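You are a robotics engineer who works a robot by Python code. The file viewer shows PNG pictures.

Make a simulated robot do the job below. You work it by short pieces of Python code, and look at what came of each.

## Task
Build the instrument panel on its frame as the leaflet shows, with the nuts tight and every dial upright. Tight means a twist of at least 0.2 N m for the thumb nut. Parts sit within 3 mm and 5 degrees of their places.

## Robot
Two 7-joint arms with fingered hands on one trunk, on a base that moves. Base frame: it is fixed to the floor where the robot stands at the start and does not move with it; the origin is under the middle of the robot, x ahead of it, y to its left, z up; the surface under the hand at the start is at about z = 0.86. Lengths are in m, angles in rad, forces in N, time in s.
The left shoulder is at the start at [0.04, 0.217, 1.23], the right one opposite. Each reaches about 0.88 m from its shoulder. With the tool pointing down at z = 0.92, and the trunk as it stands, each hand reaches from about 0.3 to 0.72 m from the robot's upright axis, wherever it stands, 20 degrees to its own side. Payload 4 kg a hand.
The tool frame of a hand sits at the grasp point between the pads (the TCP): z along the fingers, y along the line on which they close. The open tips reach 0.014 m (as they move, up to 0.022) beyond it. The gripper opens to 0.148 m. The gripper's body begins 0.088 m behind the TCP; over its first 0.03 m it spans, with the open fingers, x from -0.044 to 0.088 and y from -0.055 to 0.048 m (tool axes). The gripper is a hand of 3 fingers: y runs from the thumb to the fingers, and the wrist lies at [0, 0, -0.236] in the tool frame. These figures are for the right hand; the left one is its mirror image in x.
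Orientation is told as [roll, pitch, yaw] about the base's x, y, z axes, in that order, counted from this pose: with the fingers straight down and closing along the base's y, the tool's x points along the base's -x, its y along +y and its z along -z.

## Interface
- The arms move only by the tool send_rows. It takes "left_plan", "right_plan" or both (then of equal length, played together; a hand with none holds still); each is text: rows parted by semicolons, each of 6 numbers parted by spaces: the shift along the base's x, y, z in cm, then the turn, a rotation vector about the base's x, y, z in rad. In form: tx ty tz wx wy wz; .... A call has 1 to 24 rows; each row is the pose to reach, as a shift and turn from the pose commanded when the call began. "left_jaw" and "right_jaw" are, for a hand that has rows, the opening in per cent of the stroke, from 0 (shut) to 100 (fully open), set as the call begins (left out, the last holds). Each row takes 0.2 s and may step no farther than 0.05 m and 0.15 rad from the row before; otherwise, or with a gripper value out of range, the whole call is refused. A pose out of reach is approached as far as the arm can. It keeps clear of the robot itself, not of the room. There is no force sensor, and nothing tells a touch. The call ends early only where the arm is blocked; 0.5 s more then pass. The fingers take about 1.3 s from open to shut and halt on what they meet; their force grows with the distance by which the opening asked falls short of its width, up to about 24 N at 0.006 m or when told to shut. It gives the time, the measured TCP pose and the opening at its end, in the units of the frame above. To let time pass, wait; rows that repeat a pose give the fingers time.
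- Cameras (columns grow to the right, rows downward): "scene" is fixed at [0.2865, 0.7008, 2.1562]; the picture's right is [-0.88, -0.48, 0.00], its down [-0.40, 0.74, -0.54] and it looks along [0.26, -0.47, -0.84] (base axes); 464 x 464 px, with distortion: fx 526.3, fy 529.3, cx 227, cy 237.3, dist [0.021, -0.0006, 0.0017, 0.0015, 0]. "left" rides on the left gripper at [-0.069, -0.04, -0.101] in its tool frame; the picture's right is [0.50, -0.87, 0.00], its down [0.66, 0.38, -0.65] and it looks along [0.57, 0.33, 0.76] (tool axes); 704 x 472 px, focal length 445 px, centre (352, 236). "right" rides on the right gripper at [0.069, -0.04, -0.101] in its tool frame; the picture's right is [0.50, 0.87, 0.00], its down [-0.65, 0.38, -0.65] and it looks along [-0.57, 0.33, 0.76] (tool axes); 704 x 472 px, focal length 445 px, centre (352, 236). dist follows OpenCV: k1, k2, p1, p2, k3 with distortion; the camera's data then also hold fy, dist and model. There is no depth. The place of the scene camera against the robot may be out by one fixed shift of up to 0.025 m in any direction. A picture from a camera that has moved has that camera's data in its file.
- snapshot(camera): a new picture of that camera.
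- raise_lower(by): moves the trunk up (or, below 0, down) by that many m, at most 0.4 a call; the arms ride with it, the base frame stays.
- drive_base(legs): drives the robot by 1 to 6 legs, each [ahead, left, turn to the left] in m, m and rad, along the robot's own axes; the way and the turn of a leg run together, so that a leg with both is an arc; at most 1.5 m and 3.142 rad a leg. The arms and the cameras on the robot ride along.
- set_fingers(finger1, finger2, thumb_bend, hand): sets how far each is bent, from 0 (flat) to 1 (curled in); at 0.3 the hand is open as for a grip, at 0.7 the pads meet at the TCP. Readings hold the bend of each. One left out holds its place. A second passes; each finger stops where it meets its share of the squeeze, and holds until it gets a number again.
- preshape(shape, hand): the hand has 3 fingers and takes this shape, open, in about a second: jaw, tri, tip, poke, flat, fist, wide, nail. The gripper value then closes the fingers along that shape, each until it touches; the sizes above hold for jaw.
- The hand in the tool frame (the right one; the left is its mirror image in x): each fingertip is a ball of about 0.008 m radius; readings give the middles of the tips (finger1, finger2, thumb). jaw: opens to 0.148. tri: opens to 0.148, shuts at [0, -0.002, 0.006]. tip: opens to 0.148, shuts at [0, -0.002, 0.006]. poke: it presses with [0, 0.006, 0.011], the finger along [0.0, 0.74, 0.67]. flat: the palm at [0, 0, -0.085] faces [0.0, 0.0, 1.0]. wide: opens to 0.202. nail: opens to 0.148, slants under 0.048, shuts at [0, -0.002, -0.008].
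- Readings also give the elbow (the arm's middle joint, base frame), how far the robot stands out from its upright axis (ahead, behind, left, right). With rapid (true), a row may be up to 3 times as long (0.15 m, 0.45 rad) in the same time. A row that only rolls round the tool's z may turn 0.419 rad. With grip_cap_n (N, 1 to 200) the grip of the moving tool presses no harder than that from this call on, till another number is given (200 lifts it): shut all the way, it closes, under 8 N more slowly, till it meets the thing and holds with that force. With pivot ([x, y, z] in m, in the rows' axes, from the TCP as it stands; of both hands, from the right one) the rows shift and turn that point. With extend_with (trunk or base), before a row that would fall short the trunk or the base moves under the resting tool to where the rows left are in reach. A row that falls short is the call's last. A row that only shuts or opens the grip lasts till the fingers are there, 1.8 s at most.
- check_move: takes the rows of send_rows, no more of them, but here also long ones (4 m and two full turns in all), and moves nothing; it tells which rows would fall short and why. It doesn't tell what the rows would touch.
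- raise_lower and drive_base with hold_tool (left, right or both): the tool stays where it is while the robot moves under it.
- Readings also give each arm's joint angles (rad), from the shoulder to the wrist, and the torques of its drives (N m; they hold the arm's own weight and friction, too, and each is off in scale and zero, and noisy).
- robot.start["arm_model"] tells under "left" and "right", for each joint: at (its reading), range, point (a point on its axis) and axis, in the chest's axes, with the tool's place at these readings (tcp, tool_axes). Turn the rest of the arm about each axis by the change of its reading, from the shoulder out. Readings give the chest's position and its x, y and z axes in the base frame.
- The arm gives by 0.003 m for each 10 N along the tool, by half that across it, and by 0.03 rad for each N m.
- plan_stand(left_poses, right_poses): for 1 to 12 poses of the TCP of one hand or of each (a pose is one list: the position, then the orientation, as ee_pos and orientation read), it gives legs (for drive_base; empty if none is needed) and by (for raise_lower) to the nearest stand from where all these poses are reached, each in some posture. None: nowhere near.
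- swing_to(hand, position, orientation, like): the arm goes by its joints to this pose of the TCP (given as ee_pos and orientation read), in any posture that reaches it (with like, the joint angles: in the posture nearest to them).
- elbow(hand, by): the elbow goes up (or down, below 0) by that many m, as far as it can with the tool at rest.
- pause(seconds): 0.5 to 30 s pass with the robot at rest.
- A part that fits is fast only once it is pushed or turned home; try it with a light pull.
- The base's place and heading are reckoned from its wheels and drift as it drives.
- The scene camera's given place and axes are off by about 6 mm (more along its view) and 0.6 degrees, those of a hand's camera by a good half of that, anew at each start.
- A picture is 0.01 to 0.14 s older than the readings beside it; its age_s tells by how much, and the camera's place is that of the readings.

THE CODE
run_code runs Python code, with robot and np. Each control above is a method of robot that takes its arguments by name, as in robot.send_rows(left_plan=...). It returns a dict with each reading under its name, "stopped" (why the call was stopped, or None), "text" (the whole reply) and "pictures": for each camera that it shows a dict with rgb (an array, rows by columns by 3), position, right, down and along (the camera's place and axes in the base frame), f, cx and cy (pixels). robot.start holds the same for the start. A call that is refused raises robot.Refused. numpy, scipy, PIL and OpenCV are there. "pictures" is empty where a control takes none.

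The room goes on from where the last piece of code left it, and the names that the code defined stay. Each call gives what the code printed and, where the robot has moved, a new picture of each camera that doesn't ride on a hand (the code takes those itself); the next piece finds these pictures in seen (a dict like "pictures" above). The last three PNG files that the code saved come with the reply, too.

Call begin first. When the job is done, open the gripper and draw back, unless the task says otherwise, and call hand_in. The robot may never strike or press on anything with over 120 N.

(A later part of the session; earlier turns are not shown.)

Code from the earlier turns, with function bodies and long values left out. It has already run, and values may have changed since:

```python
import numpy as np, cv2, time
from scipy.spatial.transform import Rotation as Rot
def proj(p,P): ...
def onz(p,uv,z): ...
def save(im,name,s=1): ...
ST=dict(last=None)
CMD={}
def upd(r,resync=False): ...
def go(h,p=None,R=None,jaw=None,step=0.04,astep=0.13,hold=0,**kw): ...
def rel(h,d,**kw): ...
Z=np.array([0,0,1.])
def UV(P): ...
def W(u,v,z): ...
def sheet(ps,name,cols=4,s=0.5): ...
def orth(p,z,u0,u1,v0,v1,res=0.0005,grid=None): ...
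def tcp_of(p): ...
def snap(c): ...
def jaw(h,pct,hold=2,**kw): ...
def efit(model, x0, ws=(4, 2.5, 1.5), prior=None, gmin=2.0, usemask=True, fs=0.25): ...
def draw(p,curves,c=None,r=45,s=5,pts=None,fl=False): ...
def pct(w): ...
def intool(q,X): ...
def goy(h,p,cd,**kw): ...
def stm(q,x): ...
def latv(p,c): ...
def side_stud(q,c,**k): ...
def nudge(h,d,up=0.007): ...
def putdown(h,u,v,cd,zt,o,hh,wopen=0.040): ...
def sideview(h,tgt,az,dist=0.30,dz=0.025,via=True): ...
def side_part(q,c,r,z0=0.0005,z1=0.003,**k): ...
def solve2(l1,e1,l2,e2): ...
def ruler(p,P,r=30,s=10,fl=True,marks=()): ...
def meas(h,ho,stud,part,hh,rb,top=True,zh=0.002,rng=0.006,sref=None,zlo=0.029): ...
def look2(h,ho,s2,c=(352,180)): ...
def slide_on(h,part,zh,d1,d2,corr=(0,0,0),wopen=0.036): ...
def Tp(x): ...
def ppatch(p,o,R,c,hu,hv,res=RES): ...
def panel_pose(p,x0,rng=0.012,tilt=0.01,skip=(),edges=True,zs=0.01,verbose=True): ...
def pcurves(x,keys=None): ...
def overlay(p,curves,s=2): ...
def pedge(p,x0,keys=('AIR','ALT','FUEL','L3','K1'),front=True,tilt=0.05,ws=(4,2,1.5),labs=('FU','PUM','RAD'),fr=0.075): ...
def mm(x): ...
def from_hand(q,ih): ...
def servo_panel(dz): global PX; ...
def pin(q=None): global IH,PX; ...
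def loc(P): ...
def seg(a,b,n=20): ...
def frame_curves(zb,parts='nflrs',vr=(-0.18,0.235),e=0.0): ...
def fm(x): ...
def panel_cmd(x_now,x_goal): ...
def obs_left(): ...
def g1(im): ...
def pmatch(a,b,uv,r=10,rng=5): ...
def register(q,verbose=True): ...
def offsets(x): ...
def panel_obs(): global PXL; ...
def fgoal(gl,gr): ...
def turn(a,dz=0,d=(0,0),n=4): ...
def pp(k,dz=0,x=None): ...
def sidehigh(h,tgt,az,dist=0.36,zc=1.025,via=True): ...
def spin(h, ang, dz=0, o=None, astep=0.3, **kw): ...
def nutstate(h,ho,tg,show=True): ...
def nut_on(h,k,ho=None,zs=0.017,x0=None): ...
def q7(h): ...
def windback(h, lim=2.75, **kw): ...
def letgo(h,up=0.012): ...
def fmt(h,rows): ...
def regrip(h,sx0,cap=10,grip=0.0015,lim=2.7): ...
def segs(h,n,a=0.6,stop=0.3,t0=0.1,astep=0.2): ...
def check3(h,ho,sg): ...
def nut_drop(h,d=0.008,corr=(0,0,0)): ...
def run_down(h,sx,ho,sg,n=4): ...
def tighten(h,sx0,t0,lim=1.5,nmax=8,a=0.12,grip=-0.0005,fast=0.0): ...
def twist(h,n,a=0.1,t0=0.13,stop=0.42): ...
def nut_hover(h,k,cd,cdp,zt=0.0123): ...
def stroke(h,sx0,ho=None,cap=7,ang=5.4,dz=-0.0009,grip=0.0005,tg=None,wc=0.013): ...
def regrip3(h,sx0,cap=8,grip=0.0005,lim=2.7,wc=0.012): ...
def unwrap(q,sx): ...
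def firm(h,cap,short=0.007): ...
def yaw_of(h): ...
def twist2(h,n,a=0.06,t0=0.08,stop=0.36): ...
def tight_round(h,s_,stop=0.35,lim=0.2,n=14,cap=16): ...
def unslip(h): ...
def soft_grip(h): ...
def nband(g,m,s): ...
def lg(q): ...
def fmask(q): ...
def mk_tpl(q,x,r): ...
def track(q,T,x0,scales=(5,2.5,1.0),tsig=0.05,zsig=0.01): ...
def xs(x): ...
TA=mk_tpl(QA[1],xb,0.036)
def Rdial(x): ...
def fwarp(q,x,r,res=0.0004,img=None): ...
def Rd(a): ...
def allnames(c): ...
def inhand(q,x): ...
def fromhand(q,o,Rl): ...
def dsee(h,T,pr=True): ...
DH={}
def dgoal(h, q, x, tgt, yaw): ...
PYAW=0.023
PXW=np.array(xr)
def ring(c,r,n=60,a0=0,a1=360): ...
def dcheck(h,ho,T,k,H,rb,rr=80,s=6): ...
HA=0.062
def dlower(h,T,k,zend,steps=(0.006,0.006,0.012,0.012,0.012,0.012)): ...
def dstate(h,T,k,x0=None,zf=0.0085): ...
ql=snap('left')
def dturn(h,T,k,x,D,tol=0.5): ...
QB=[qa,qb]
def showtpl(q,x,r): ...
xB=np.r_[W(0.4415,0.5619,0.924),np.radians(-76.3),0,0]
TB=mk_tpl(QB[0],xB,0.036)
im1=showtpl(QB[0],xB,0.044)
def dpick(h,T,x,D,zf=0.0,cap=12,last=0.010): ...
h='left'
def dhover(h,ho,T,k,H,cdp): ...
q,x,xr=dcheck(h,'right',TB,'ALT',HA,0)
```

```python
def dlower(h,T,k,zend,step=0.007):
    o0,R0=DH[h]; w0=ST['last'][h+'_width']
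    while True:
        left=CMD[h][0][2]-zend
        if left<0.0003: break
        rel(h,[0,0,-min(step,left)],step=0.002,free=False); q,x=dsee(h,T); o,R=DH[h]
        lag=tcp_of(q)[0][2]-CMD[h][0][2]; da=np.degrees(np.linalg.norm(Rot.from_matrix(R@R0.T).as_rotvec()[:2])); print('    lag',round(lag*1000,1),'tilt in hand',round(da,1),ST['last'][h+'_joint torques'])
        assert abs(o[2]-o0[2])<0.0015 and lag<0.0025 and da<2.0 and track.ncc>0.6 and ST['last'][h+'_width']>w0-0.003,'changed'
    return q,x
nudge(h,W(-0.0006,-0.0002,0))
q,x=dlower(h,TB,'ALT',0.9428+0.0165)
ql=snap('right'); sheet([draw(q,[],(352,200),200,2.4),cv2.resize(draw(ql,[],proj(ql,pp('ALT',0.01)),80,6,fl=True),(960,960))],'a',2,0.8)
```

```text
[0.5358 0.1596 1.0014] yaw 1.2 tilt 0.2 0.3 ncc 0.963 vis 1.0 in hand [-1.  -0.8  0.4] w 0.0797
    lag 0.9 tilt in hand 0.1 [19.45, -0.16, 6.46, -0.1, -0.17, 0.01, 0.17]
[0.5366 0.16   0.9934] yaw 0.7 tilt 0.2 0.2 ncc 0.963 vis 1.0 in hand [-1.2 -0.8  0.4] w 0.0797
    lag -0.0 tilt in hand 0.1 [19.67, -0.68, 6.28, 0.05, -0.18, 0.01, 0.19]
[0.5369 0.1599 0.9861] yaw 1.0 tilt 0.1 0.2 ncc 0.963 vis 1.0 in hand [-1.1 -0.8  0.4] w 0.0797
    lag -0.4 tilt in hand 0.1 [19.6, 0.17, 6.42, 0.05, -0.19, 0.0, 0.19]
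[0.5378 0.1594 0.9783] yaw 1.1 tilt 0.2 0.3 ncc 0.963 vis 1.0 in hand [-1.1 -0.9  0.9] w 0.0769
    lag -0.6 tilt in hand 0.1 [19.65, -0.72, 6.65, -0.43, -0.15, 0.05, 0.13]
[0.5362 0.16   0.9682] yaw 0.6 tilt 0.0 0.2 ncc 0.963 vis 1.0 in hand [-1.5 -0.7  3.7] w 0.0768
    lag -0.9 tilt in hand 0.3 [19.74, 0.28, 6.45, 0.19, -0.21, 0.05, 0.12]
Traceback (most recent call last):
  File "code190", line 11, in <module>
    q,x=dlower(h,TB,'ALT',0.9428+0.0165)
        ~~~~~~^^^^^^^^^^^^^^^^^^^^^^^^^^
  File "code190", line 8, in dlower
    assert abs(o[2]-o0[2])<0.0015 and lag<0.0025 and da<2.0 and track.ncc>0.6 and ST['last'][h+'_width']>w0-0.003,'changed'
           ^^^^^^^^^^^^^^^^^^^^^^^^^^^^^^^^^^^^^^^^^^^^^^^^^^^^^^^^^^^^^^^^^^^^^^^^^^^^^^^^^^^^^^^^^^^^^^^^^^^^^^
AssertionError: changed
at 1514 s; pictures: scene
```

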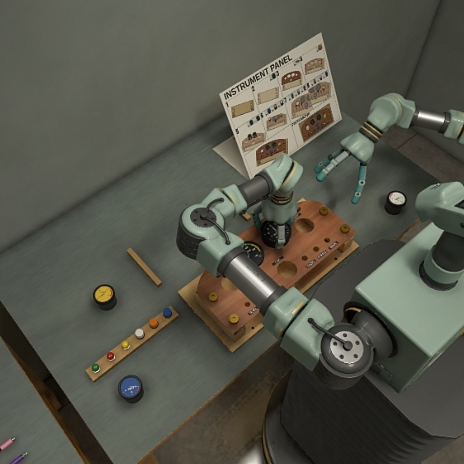

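```python
rel(h,[0,0,-(CMD[h][0][2]-(0.9428+0.0165))],step=0.005,free=False); q,x=dsee(h,TB); print(ST['last'][h+'_joint torques'])
jaw(h,pct(0.094),hold=3); rel(h,[0,0,0.02],step=0.005)
q,x,xr=dstate(h,TB,'ALT')
ql=snap('right'); sheet([draw(q,[],(352,200),200,2.4),cv2.resize(draw(ql,[],proj(ql,pp('ALT',0.01)),80,6,fl=True),(960,960))],'a',2,0.8)
```

```text
[0.5384 0.1576 0.9587] yaw 1.1 tilt 2.1 0.5 ncc 0.108 vis 1.0 in hand [-3.5 -2.3  4.7] w 0.0758
[14.96, -1.19, 3.13, 0.02, -0.16, -0.1, 0.1]
ALT offset [ 0.4 -0.2  8.6] yaw vs panel -2.2 (panel 1.1 True) [0.536  0.1594 0.9515] yaw -1.0 tilt 0.1 -0.2 ncc 0.964 vis 1.0
at 1518 s; pictures: scene, a.png
```

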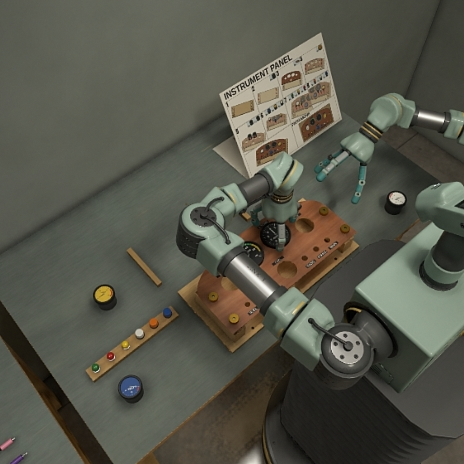

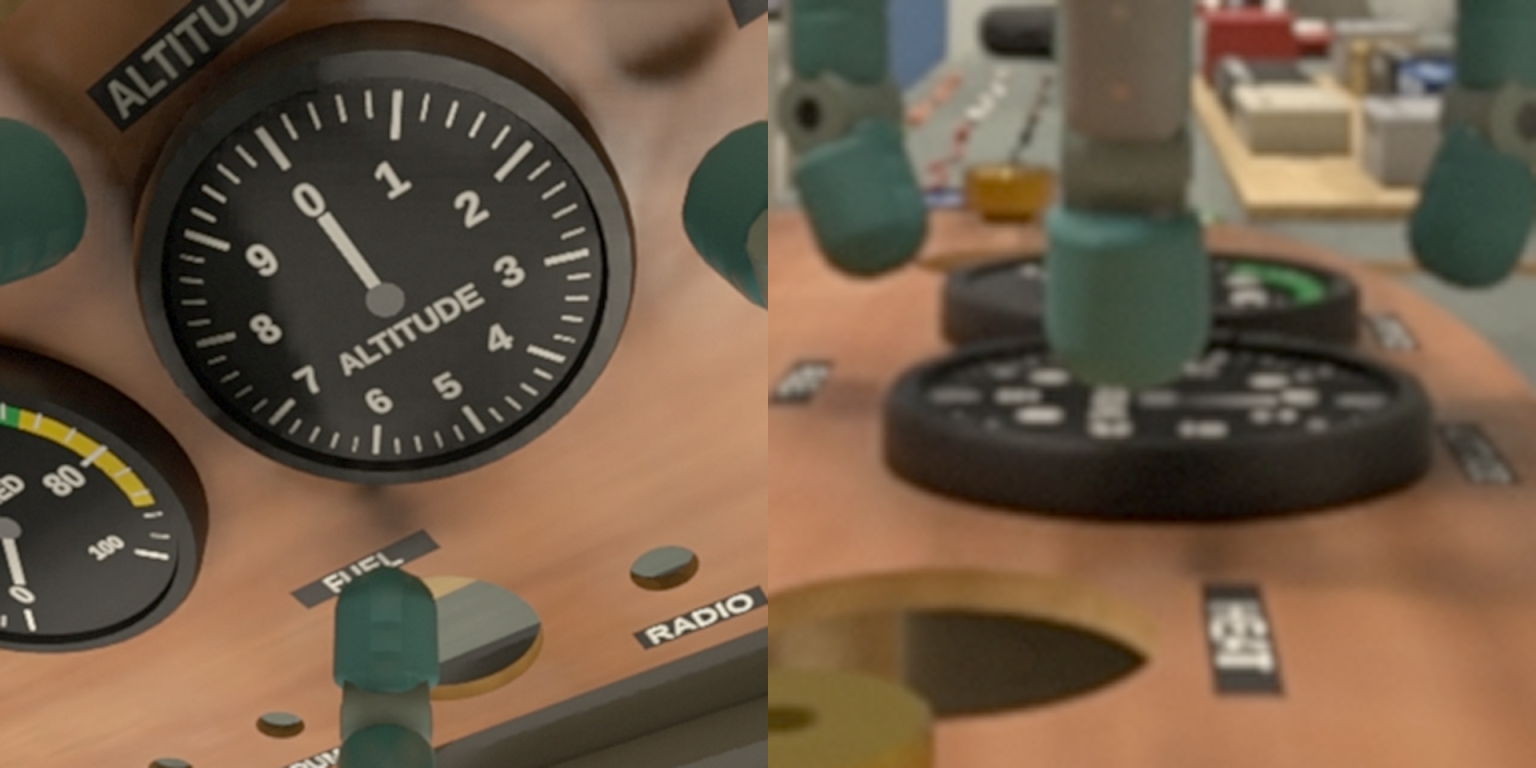

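```python
q,x,xr=dturn(h,TB,'ALT',x,0.086)
x_=track(q,TA,np.r_[pp('AIR',0.0085,xr),PYAW,0,0]); print('AIR from here',xs(x_))
save(draw(q,[],(352,236),352,1.5),'a')
```

```text
ALT offset [ 0.4 -0.2  8.6] yaw vs panel -2.2 (panel 1.1 True) [0.536  0.1594 0.9515] yaw -1.0 tilt 0.1 -0.2 ncc 0.964 vis 1.0
  err -2.1 w 0.0805 0.963
  err -2.1 w 0.0812 0.963
  err -1.8 w 0.0814 0.962
  err -1.3 w 0.0809 0.962
  err -0.8 w 0.081 0.962
  err -0.7 w 0.0809 0.962
  err -0.3 w 0.0808 0.961
ALT offset [ 0.3 -0.3  8.7] yaw vs panel -0.2 (panel 1.2 True) [0.536  0.1606 0.9525] yaw 1.0 tilt 0.2 -0.1 ncc 0.958 vis 1.0
AIR from here [0.5341 0.2611 0.9518] yaw 1.1 tilt 0.3 0.1 ncc 0.873 vis 0.99
at 1531 s; pictures: scene, a.png
```

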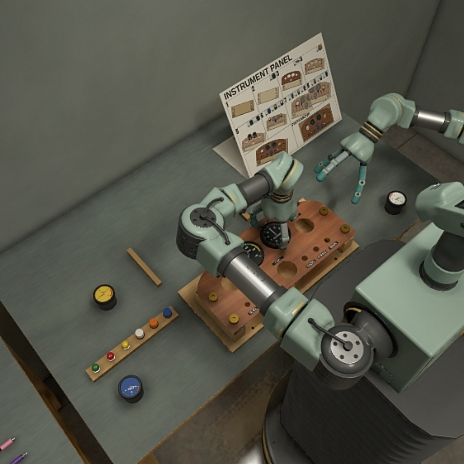

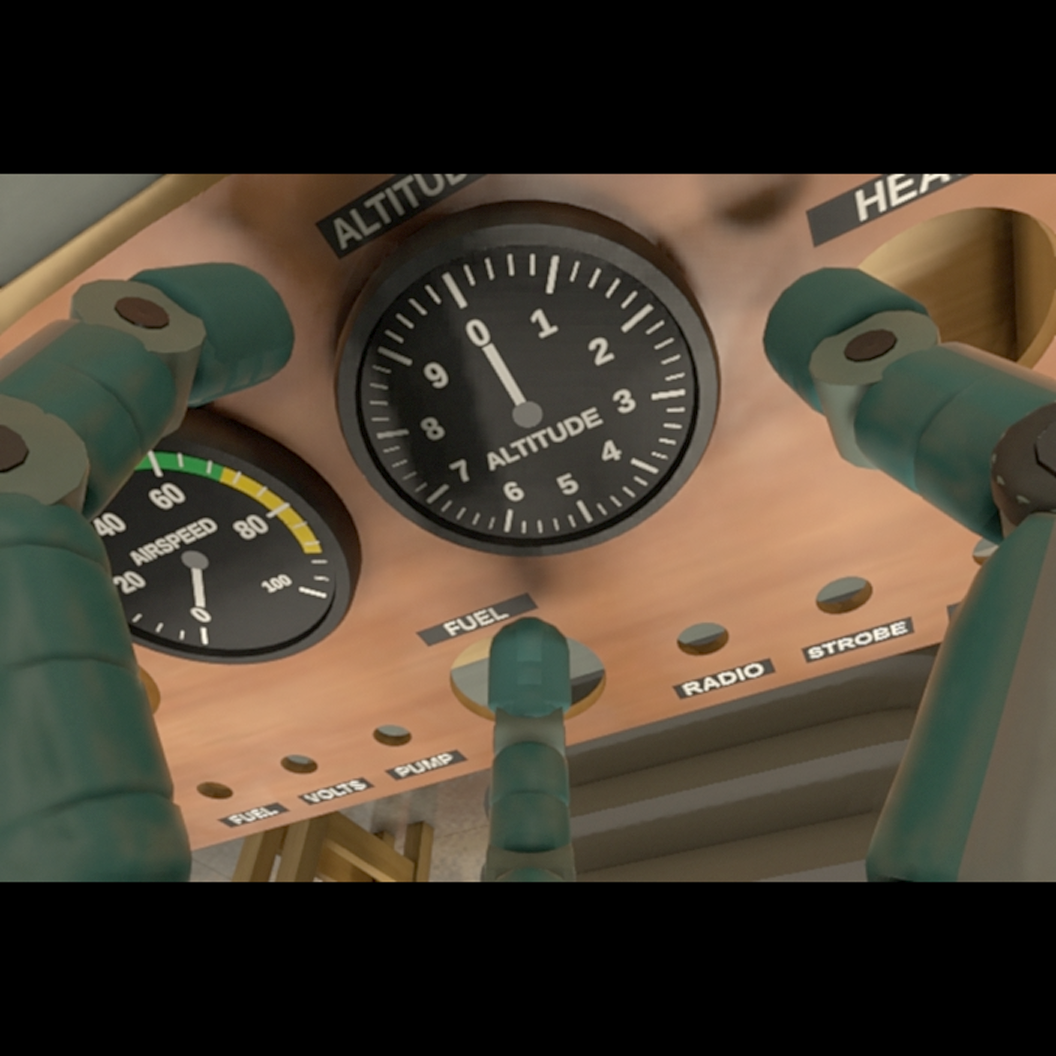

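```python
rel('left',[0,0,0.10],step=0.025); goy('left',W(0.50,0.55,1.12),60,step=0.04)
h='right'
rel(h,[0,0,0.08],step=0.03)
goy(h,W(0.43,-0.22,1.08),-33,step=0.04,jaw=100); go(h,W(0.42,-0.22,0.955),step=0.02)
qa=snap(h)
goy(h,W(0.42,-0.22,0.955),57,step=0.02)
qb=snap(h); QC=[qa,qb]; print(q7(h),ST['last']['right_shape'])
sheet([orth(qq,0.906,0.375,0.465,-0.265,-0.175,res=0.00012,grid=0.02) for qq in (qa,qb)],'b',2,1)
```

```text
-1.778 tri
at 1546 s; pictures: scene, b.png
```

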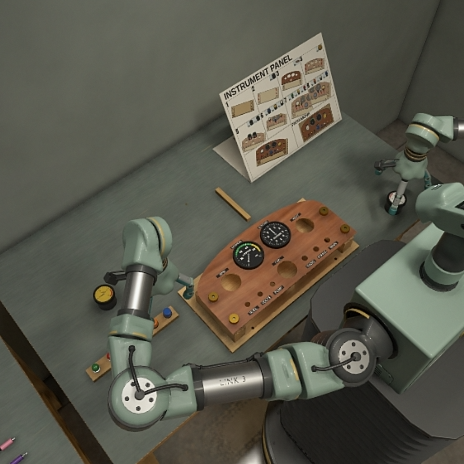

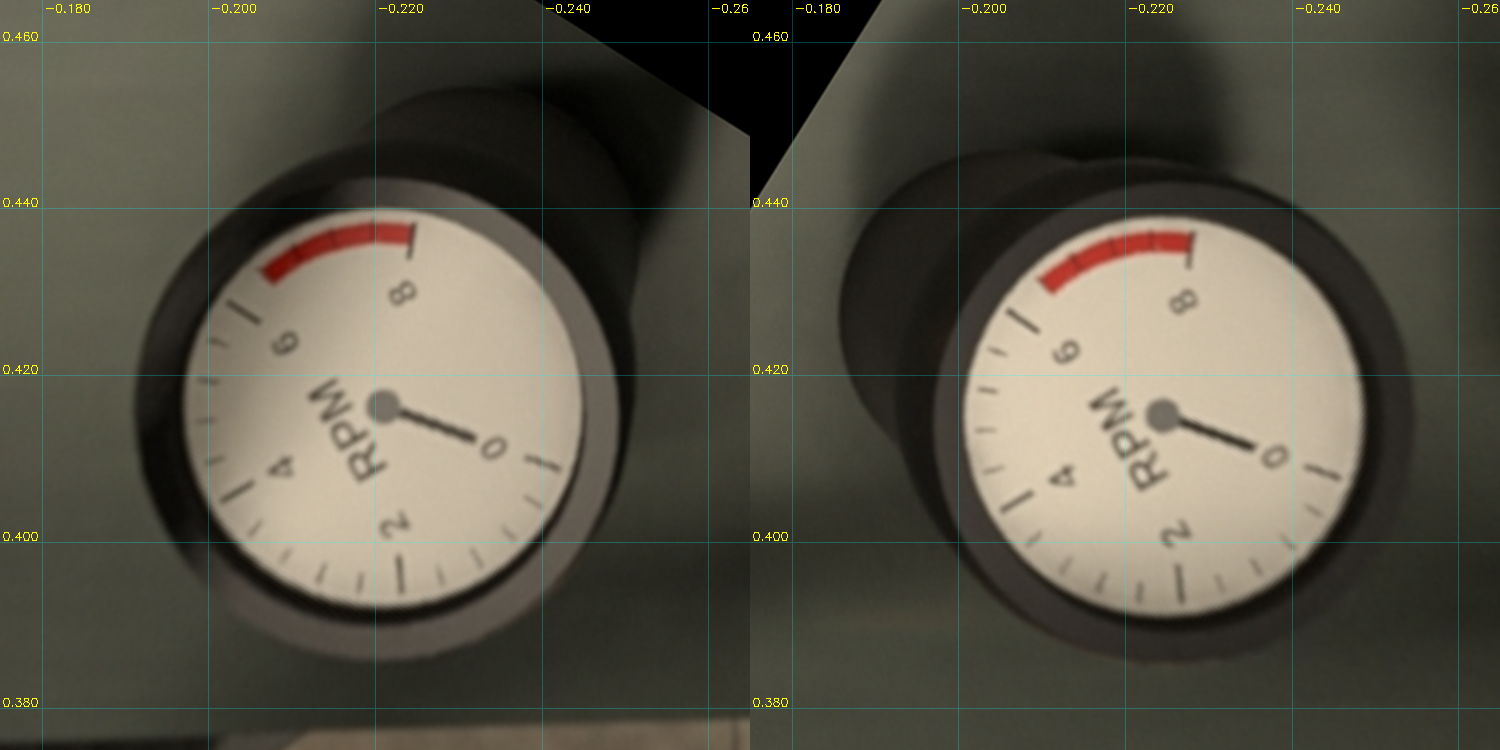

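```python
def tri2(Q,Ps):
    A_=np.zeros((3,3)); b_=np.zeros(3)
    for q,P in zip(Q,Ps):
        c=np.array(q['position']); d=(P-c)/np.linalg.norm(P-c); M=np.eye(3)-np.outer(d,d); A_+=M; b_+=M@c
    return np.linalg.solve(A_,b_)
c=tri2(QC,[W(0.4162,-0.2210,0.906),W(0.4152,-0.2246,0.906)]); print(UV(c))
xC=np.r_[onz(QC[1],proj(QC[1],W(0.4152,-0.2246,0.906)),c[2]),np.radians(121.0),0,0]
TC=mk_tpl(QC[1],xC,0.0228); x=track(QC[0],TC,xC,scales=(4,2,1)); print(UV(xC[:3]),xs(x)); im1=showtpl(QC[1],xC,0.032)
goy(h,xC[:3]+[0,0,0.05],68,step=0.02)
q,x=dpick(h,TC,xC,0.060,zf=-0.0005,cap=10,last=0.018)
sheet([im1,cv2.resize(draw(q,[],(352,236),236,2),im1.shape[:2])],'a',2,0.9)
```

```text
[ 0.4173 -0.2222  0.91  ]
[ 0.4165 -0.2225  0.91  ] [ 0.4182 -0.2221  0.91  ] yaw 120.7 tilt 0.5 -0.1 ncc 0.982 vis 1.0
[ 0.4164 -0.2231  0.9096] yaw 120.8 tilt -0.1 0.2 ncc 0.994 vis 1.0
[ 0.4167 -0.2224  0.9093] yaw 120.7 tilt 0.1 0.3 ncc 0.988 vis 1.0 [ 0.2 -0.1 19.8]
[ 0.416  -0.2227  0.9106] yaw 120.8 tilt 0.2 0.2 ncc 0.957 vis 1.0 [ 0.7  0.2 -0.5]
[ 0.416  -0.2227  0.9107] yaw 120.8 tilt 0.2 0.1 ncc 0.956 vis 1.0 in hand [ 0.2  0.4 -0.7] w 0.064
    [[0.0347, 0.0199, 0.0059], [-0.0337, 0.0197, 0.0061], [-0.0005, -0.0401, 0.0057]]
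[ 0.4156 -0.2222  0.9106] yaw 120.7 tilt 0.2 0.2 ncc 0.955 vis 1.0 in hand [ 0.2 -0.2 -0.6] w 0.0584
    [[0.0329, 0.0183, 0.0059], [-0.0319, 0.0185, 0.006], [0.0005, -0.038, 0.0064]]
[ 0.4153 -0.2221  0.9107] yaw 120.4 tilt 0.2 0.2 ncc 0.956 vis 1.0 in hand [ 0.1 -0.5 -0.7] w 0.0564
    [[0.0299, 0.0179, 0.0063], [-0.0311, 0.0187, 0.0051], [-0.0006, -0.0349, 0.0048]]
[ 0.4154 -0.222   0.9107] yaw 120.8 tilt 0.1 0.1 ncc 0.954 vis 1.0 in hand [ 0.2 -0.5 -0.9] w 0.0552
    [[0.0306, 0.0168, 0.0043], [-0.029, 0.0171, 0.0047], [0.0007, -0.0336, 0.0047]]
[ 0.4158 -0.2227  0.9164] yaw 120.6 tilt 0.0 0.1 ncc 0.954 vis 1.0 in hand [ 0.2 -0.6 -0.8] w 0.0552
[ 0.4157 -0.2227  0.9165] yaw 120.6 tilt 0.0 0.1 ncc 0.954 vis 1.0 in hand [ 0.2 -0.6 -0.8] w 0.0552
at 1560 s; pictures: scene, a.png
```

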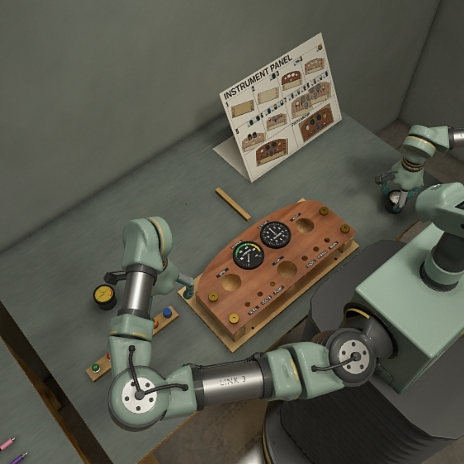

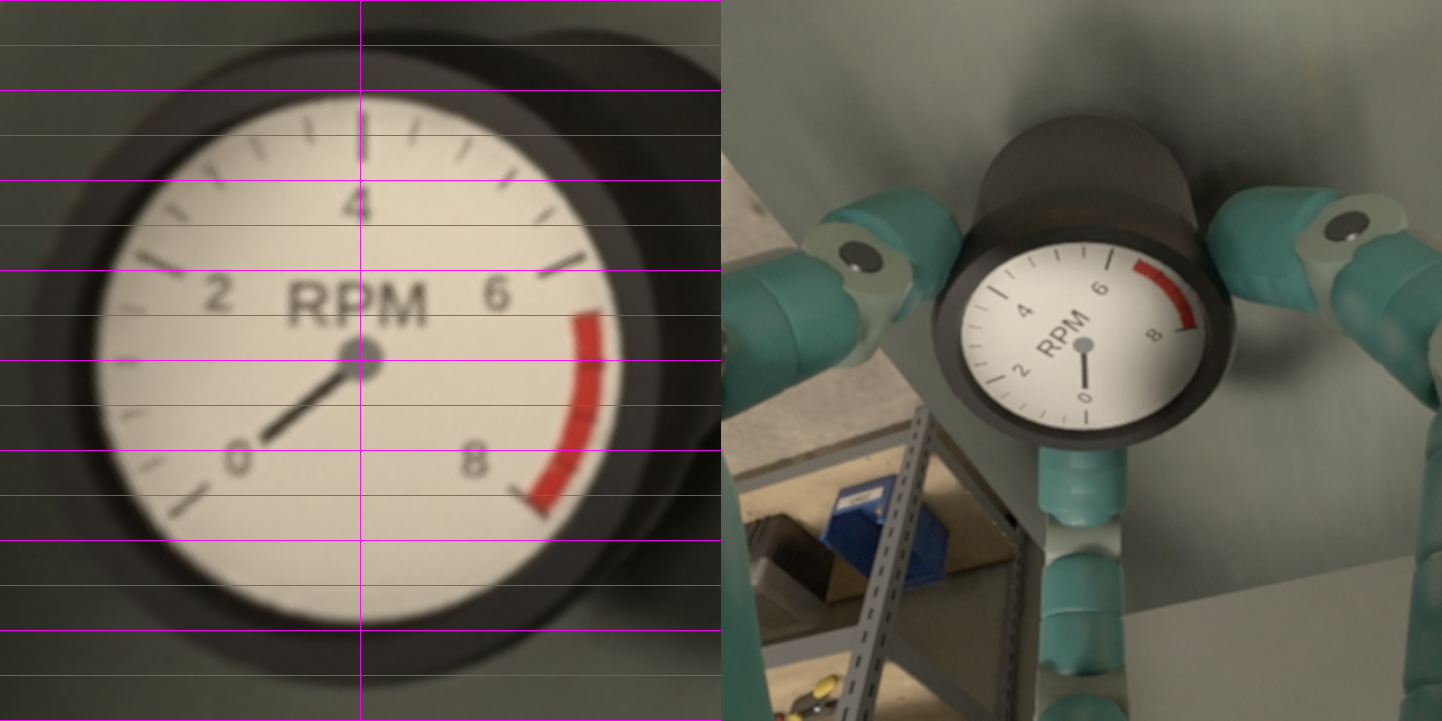

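```python
h='right'; HS=0.048
rel(h,[0,0,0.14],step=0.02); q,x=dsee(h,TC)
sidehigh('left',pp('RPM',0.01),90,dist=0.30)
go(h,W(0.50,0.0,1.06),step=0.03)
def dcheck(h,ho,T,k,H,rb,rr=60,s=8):
    q,x=dsee(h,T); ql=snap(ho)
    xr=panel_pose(q,PXW,rng=0.005,tilt=0.002,verbose=False); xr=PXW if xr is None else xr
    foot=x[:3]-H*Rdial(x)[:,2]; print('foot-hole',UV(foot-pp(k,0,xr))*1000,'(panel seen)' if xr is not PXW else '(panel assumed)','side px/mm',round(s*0.445/np.linalg.norm(np.array(ql['position'])-foot),2),'right=',UV(-np.array(ql['right'])).round(2))
    sheet([draw(q,[],proj(q,foot+[0,0,0.005]),96,5),cv2.resize(draw(ql,[],proj(ql,pp(k,0.01)),rr,s,fl=True),(960,960))],'a',2,1)
    return q,x,xr
q,x,xr=dhover(h,'left',TC,'RPM',HS,-52)
```

```text
[ 0.4155 -0.2225  1.0563] yaw 120.1 tilt 0.1 -0.1 ncc 0.963 vis 1.0 in hand [ 0.  -0.7 -0.9] w 0.0552
observer tips [[0.454, 0.531, 0.994], [0.503, 0.477, 1.057], [0.551, 0.531, 0.994]]
[0.5039 0.3485 1.0469] yaw 0.8 tilt 0.3 -0.2 ncc 0.983 vis 1.0 in hand [ 0.3 -0.7 -0.5] w 0.0546
few labels ['PUM']
[0.5025 0.3452 1.019 ] yaw 1.2 tilt 0.0 0.2 ncc 0.982 vis 1.0 in hand [ 0.3 -0.7 -0.5] w 0.0546
labels ['FU2', 'PUM'] rms 0.0 pose [ 0.4608  0.2077  0.942   0.027  -0.0002 -0.0013]
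[0.5038 0.345  1.0027] yaw 1.7 tilt -0.1 0.3 ncc 0.982 vis 1.0 in hand [ 0.3 -0.7 -0.5] w 0.0546
few labels ['FU2']
foot-hole [ 0.2 -1.1 12.3] (panel assumed) side px/mm 11.41 right= [-1.    0.01 -0.  ]
at 1576 s; pictures: scene, a.png
```

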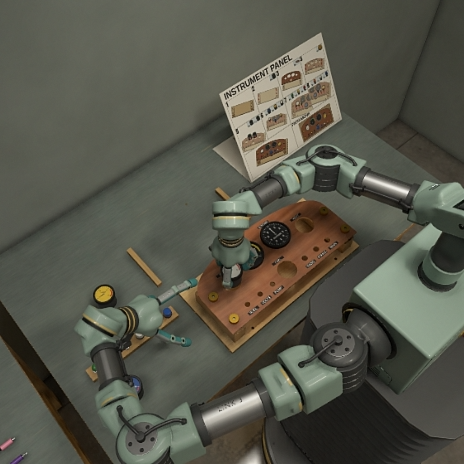

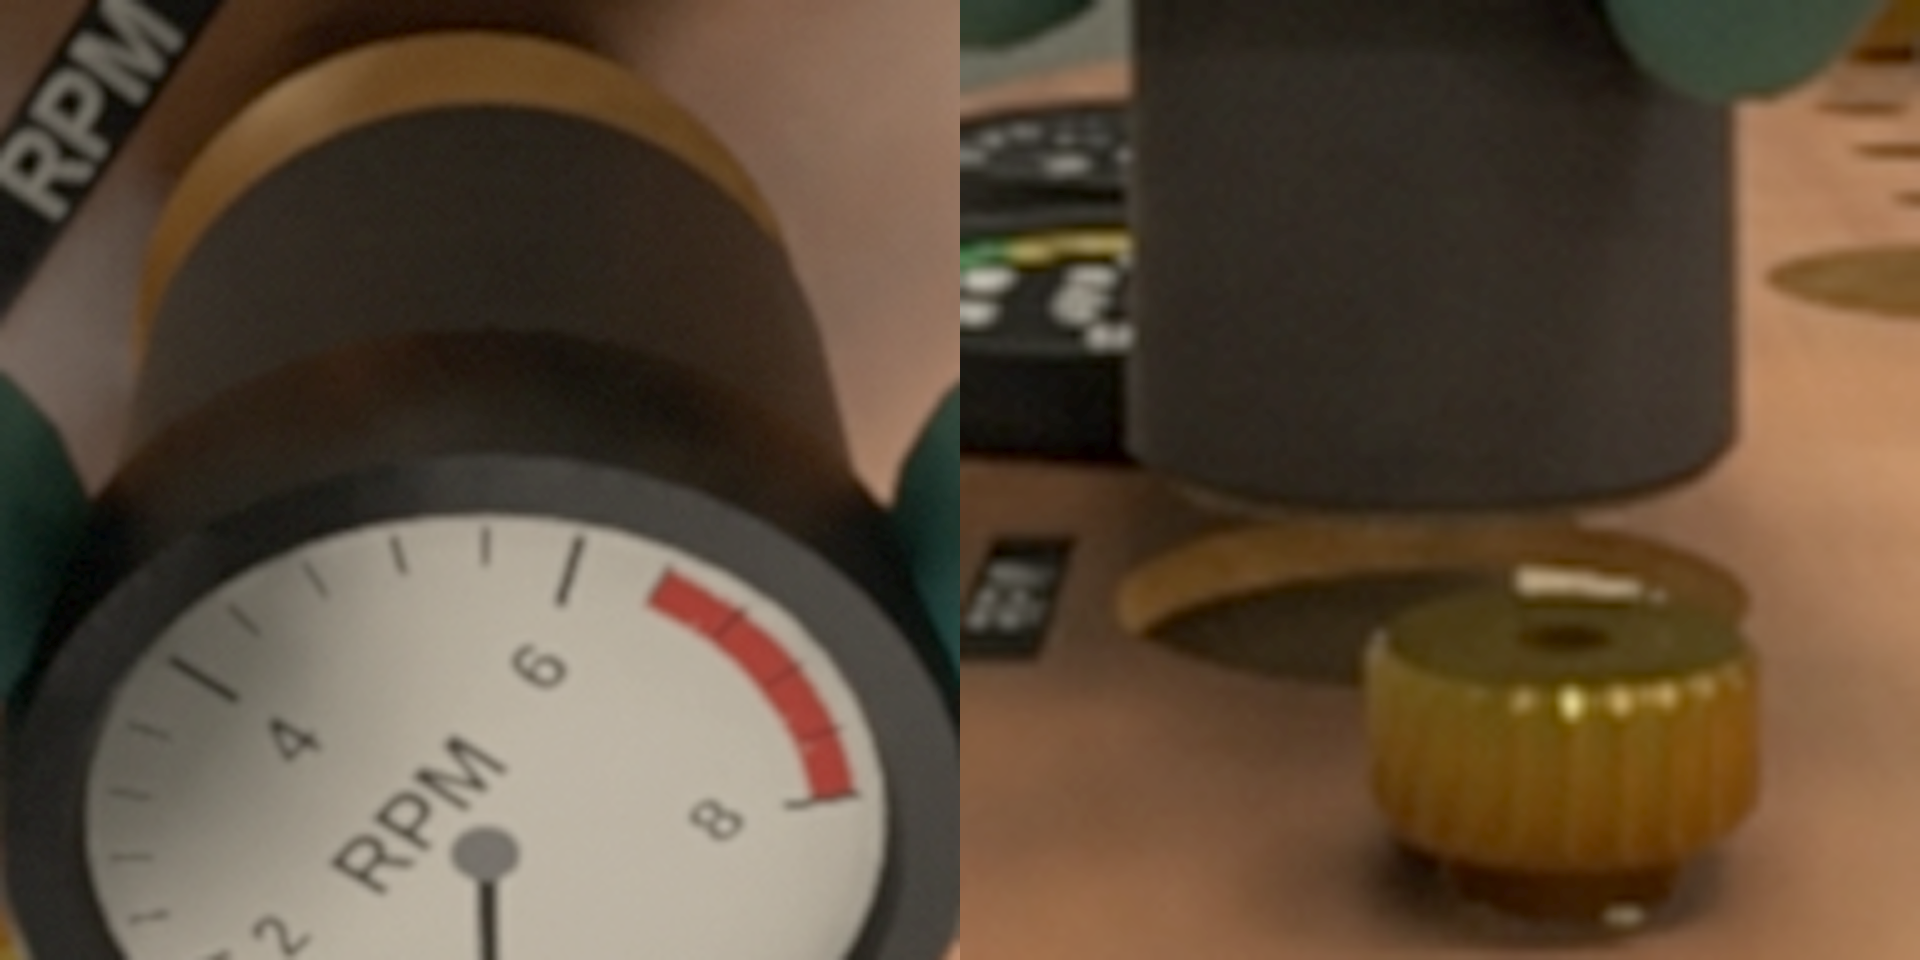

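```python
def arcs(q,cf,rf,ch,rh,half=62):
    cam=np.array(q['position']); a=UV(cam-cf); a0=np.degrees(np.arctan2(a[1],a[0])); Rr=W(np.cos(np.radians(a0)),np.sin(np.radians(a0)),0); L=np.cross(Z,Rr); out=[]; cs=[]
    for c,r in ((cf,rf),(ch,rh)):
        f=lambda y:[(q,ring(c+y[0]*L+y[1]*Rr,r,40,a0-half,a0+half))]
        y=efit(f,np.zeros(2),ws=(5,3,2,1.5),gmin=0.8,usemask=False); P=c+y[0]*L+y[1]*Rr; out.append(P); cs+= [P_ for _,P_ in f(y)]; print('  arc',(np.array(y)*1000).round(2),efit.q)
    d=out[0]-out[1]; print('  foot-hole lateral %.2f along'%(d@L*1000),UV(L).round(2),'radial %.2f'%(d@Rr*1000)); return d,cs
foot=x[:3]-HS*Rdial(x)[:,2]
d,cs=arcs(q,foot,0.0252,pp('RPM',0),0.0267)
save(draw(q,cs,proj(q,foot+[0,0,0.005]),96,5),'a')
```

```text
arc [0.08 0.95] (0.14, 38, 40)
  arc [0.59 0.58] (0.16, 40, 40)
  foot-hole lateral -1.06 along [ 0.76  0.65 -0.  ] radial 1.29
at 1576 s; pictures: a.png
```

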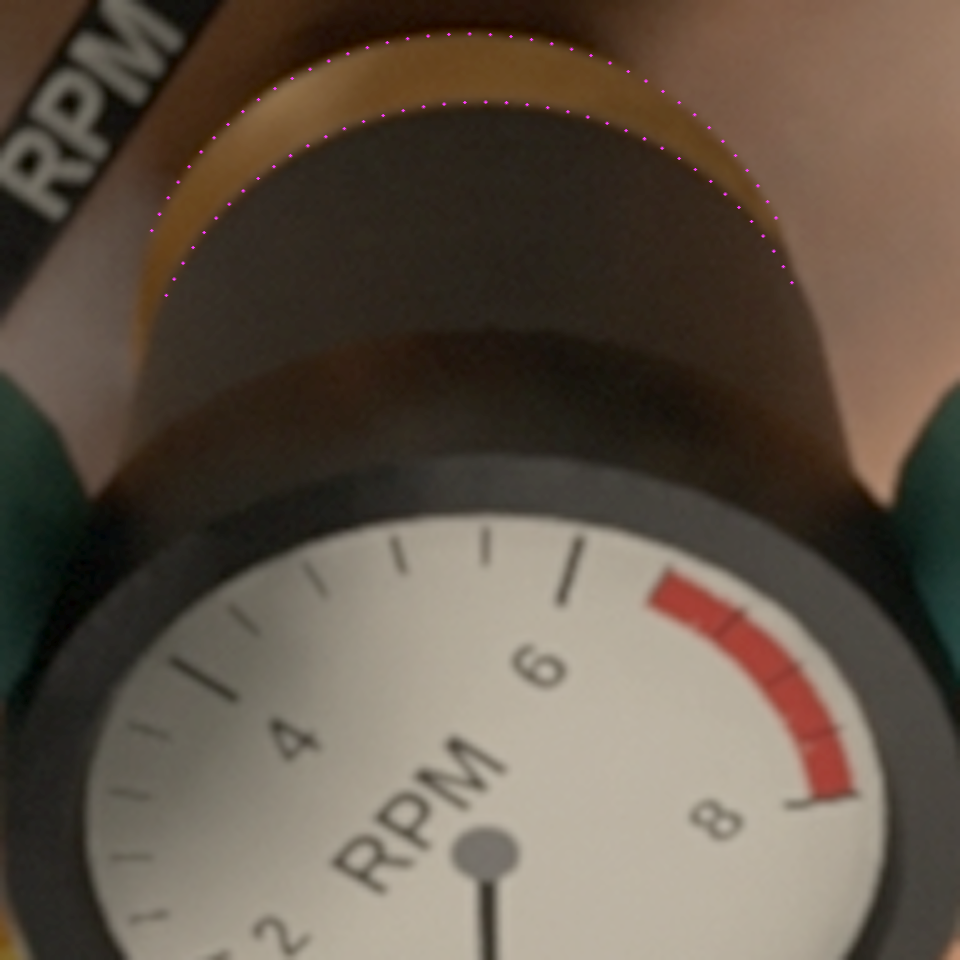

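```python
nudge(h,W(0.0,0.0016,-0.0095)); q,x,xr=dcheck(h,'left',TC,'RPM',HS,0)
d,cs=arcs(q,x[:3]-HS*Rdial(x)[:,2],0.0252,pp('RPM',0),0.0267); print(UV(d)*1000)
```

```text
[0.5037 0.3467 0.9935] yaw 0.7 tilt 0.0 0.8 ncc 0.982 vis 1.0 in hand [-0.  -0.9 -0.7] w 0.0553
few labels ['FU2']
foot-hole [-0.4  0.7  3.1] (panel assumed) side px/mm 11.39 right= [-1.    0.01 -0.  ]
  arc [0.11 1.04] (0.19, 40, 40)
  arc [0.41 0.83] (0.11, 40, 40)
  foot-hole lateral -0.14 along [ 0.76  0.65 -0.  ] radial -0.55
[-0.5  0.3  3.1]
at 1577 s; pictures: scene, a.png
```

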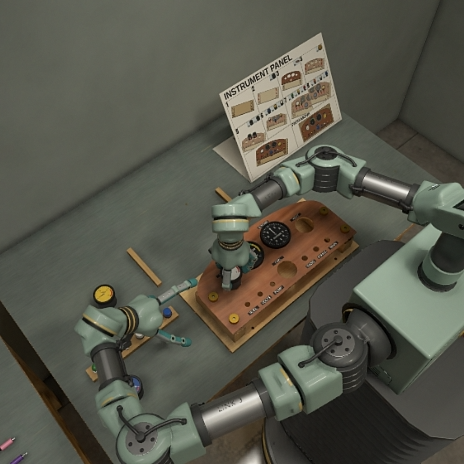

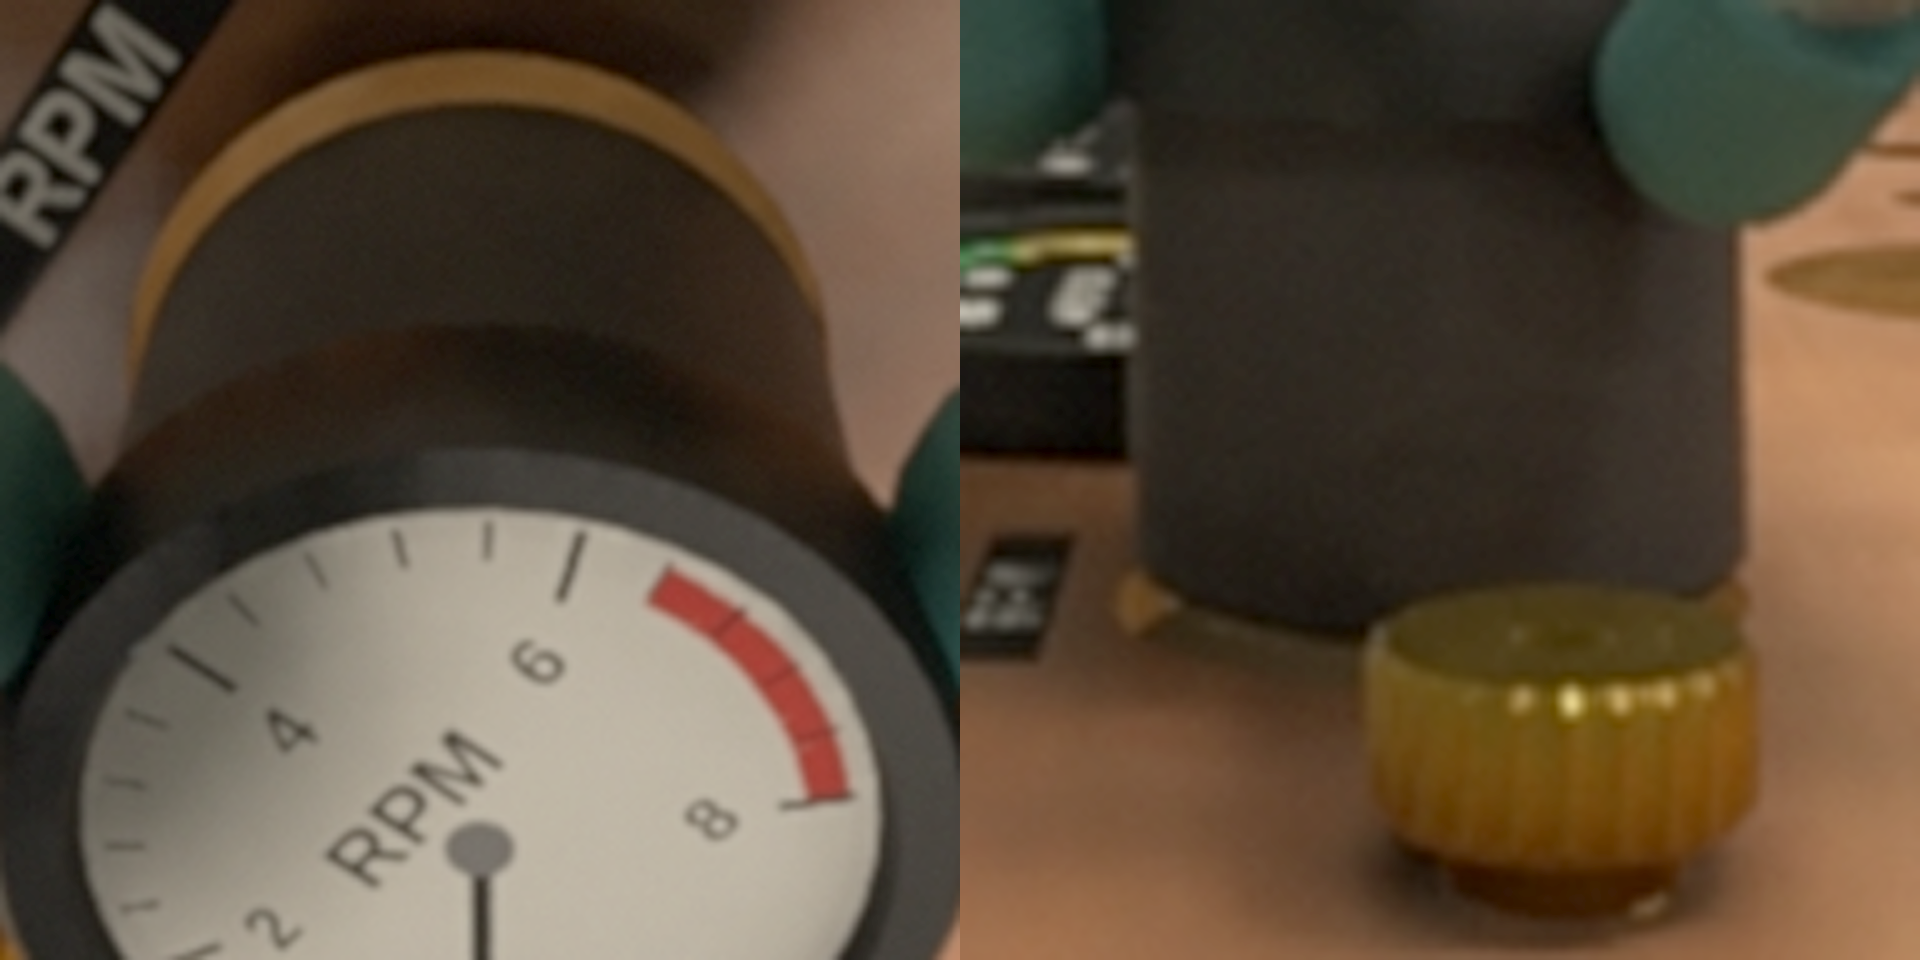

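```python
nudge(h,W(0.0006,-0.0003,0))
q,x=dlower(h,TC,'RPM',0.9422+0.0160)
ql=snap('left'); sheet([draw(q,[],(352,200),200,2.4),cv2.resize(draw(ql,[],proj(ql,pp('RPM',0.01)),80,6,fl=True),(960,960))],'a',2,0.8)
```

```text
[0.5058 0.3469 0.988 ] yaw 1.2 tilt -0.0 0.8 ncc 0.981 vis 1.0 in hand [ 0.1 -1.  -0.8] w 0.0553
    lag 1.8 tilt in hand 0.0 [18.56, -3.6, 8.61, -0.88, 0.03, -0.15, 0.02]
[0.505  0.346  0.9801] yaw 1.9 tilt 0.2 0.9 ncc 0.982 vis 1.0 in hand [ 0.4 -0.9 -0.7] w 0.0553
    lag 0.9 tilt in hand 0.2 [18.73, -2.77, 8.93, -0.25, -0.18, -0.17, 0.13]
[0.5051 0.3463 0.9725] yaw 1.5 tilt 0.2 0.7 ncc 0.983 vis 1.0 in hand [ 0.3 -0.9 -0.1] w 0.0513
    lag 1.0 tilt in hand 0.3 [18.65, -2.98, 8.75, -0.38, -0.19, -0.23, 0.15]
Traceback (most recent call last):
  File "code198", line 2, in <module>
    q,x=dlower(h,TC,'RPM',0.9422+0.0160)
        ~~~~~~^^^^^^^^^^^^^^^^^^^^^^^^^^
  File "code190", line 8, in dlower
    assert abs(o[2]-o0[2])<0.0015 and lag<0.0025 and da<2.0 and track.ncc>0.6 and ST['last'][h+'_width']>w0-0.003,'changed'
           ^^^^^^^^^^^^^^^^^^^^^^^^^^^^^^^^^^^^^^^^^^^^^^^^^^^^^^^^^^^^^^^^^^^^^^^^^^^^^^^^^^^^^^^^^^^^^^^^^^^^^^
AssertionError: changed
at 1582 s; pictures: scene
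```

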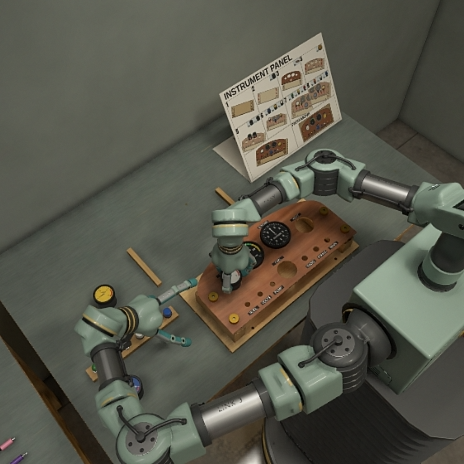

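```python
rel(h,[0,0,-(CMD[h][0][2]-(0.9422+0.0160))],step=0.003,free=False); q,x=dsee(h,TC); print(ST['last'][h+'_joint torques'],ST['last'][h+'_fingertips'])
ql0=snap('left')
jaw(h,pct(0.068),hold=3); rel(h,[0,0,0.02],step=0.005)
q,x,xr=dstate(h,TC,'RPM')
ql=snap('left'); sheet([draw(ql0,[],proj(ql,pp('RPM',0.01)),80,6,fl=True),draw(q,[],(352,200),200,2.4),draw(ql,[],proj(ql,pp('RPM',0.01)),80,6,fl=True)],'a',3,0.6)
```

```text
[0.5051 0.3464 0.9589] yaw 0.9 tilt 0.4 0.6 ncc 0.984 vis 1.0 in hand [ 0.  -1.1  0.6] w 0.0507
[18.44, -3.06, 8.82, -0.23, -0.19, -0.16, 0.11] [[0.0268, 0.0147, 0.0049], [-0.0275, 0.0151, 0.0042], [0.0003, -0.0322, 0.0052]]
RPM offset [0.5 0.2 7.3] yaw vs panel -0.8 (panel 1.5 True) [0.504  0.3463 0.9503] yaw 0.7 tilt 0.1 -0.1 ncc 0.994 vis 1.0
at 1586 s; pictures: scene, a.png
```

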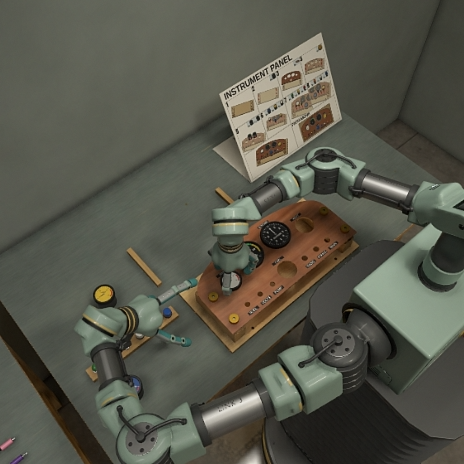

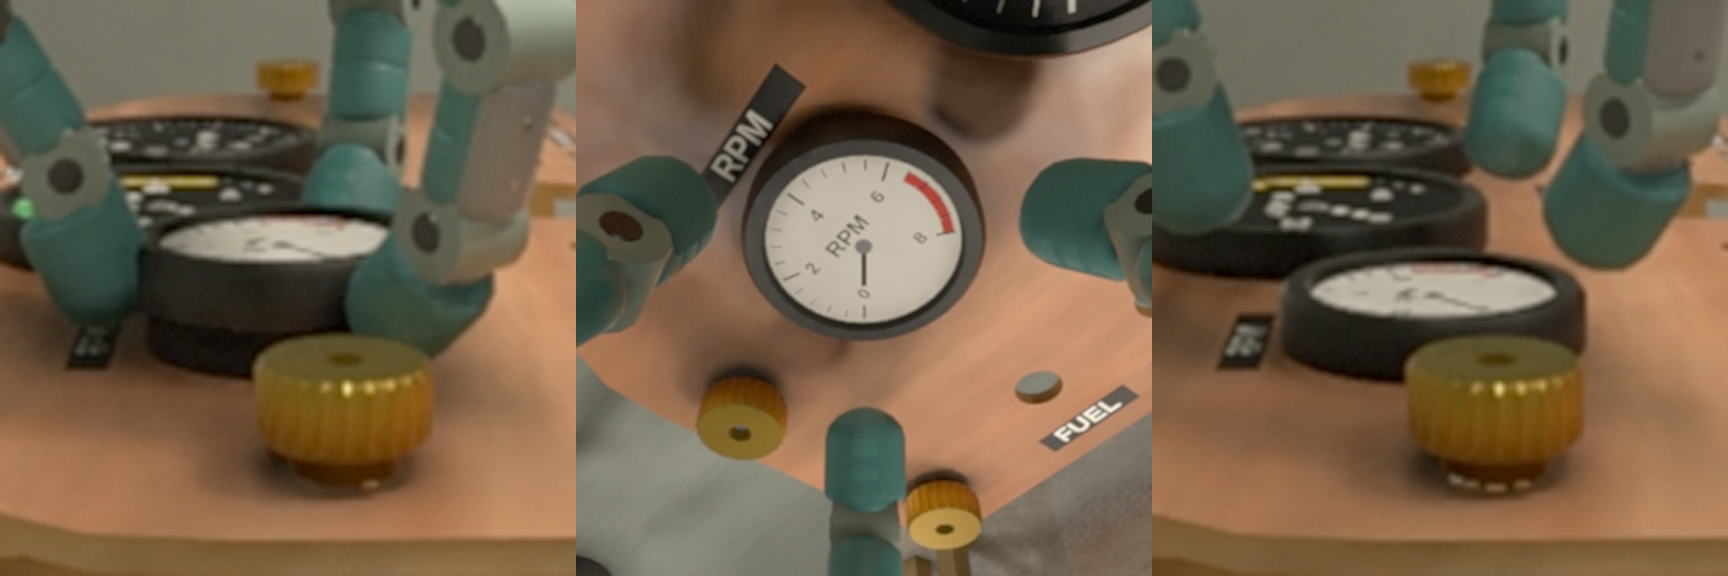

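```python
rel('right',[0,0,0.10],step=0.025); goy('right',W(0.52,-0.02,1.10),-52,step=0.04)
h='left'
rel(h,[0,0,0.08],step=0.03)
goy(h,W(0.46,0.69,1.08),74,step=0.04,jaw=pct(0.11)); go(h,W(0.462,0.692,0.96),step=0.02)
qa=snap(h)
goy(h,W(0.462,0.692,0.96),164,step=0.02)
qb=snap(h); QD=[qa,qb]; print(q7(h),ST['last']['left_shape'])
sheet([orth(qq,0.910,0.415,0.505,0.645,0.735,res=0.00012,grid=0.02) for qq in (qa,qb)],'b',2,1)
```

```text
1.648 tri
at 1599 s; pictures: scene, b.png
```

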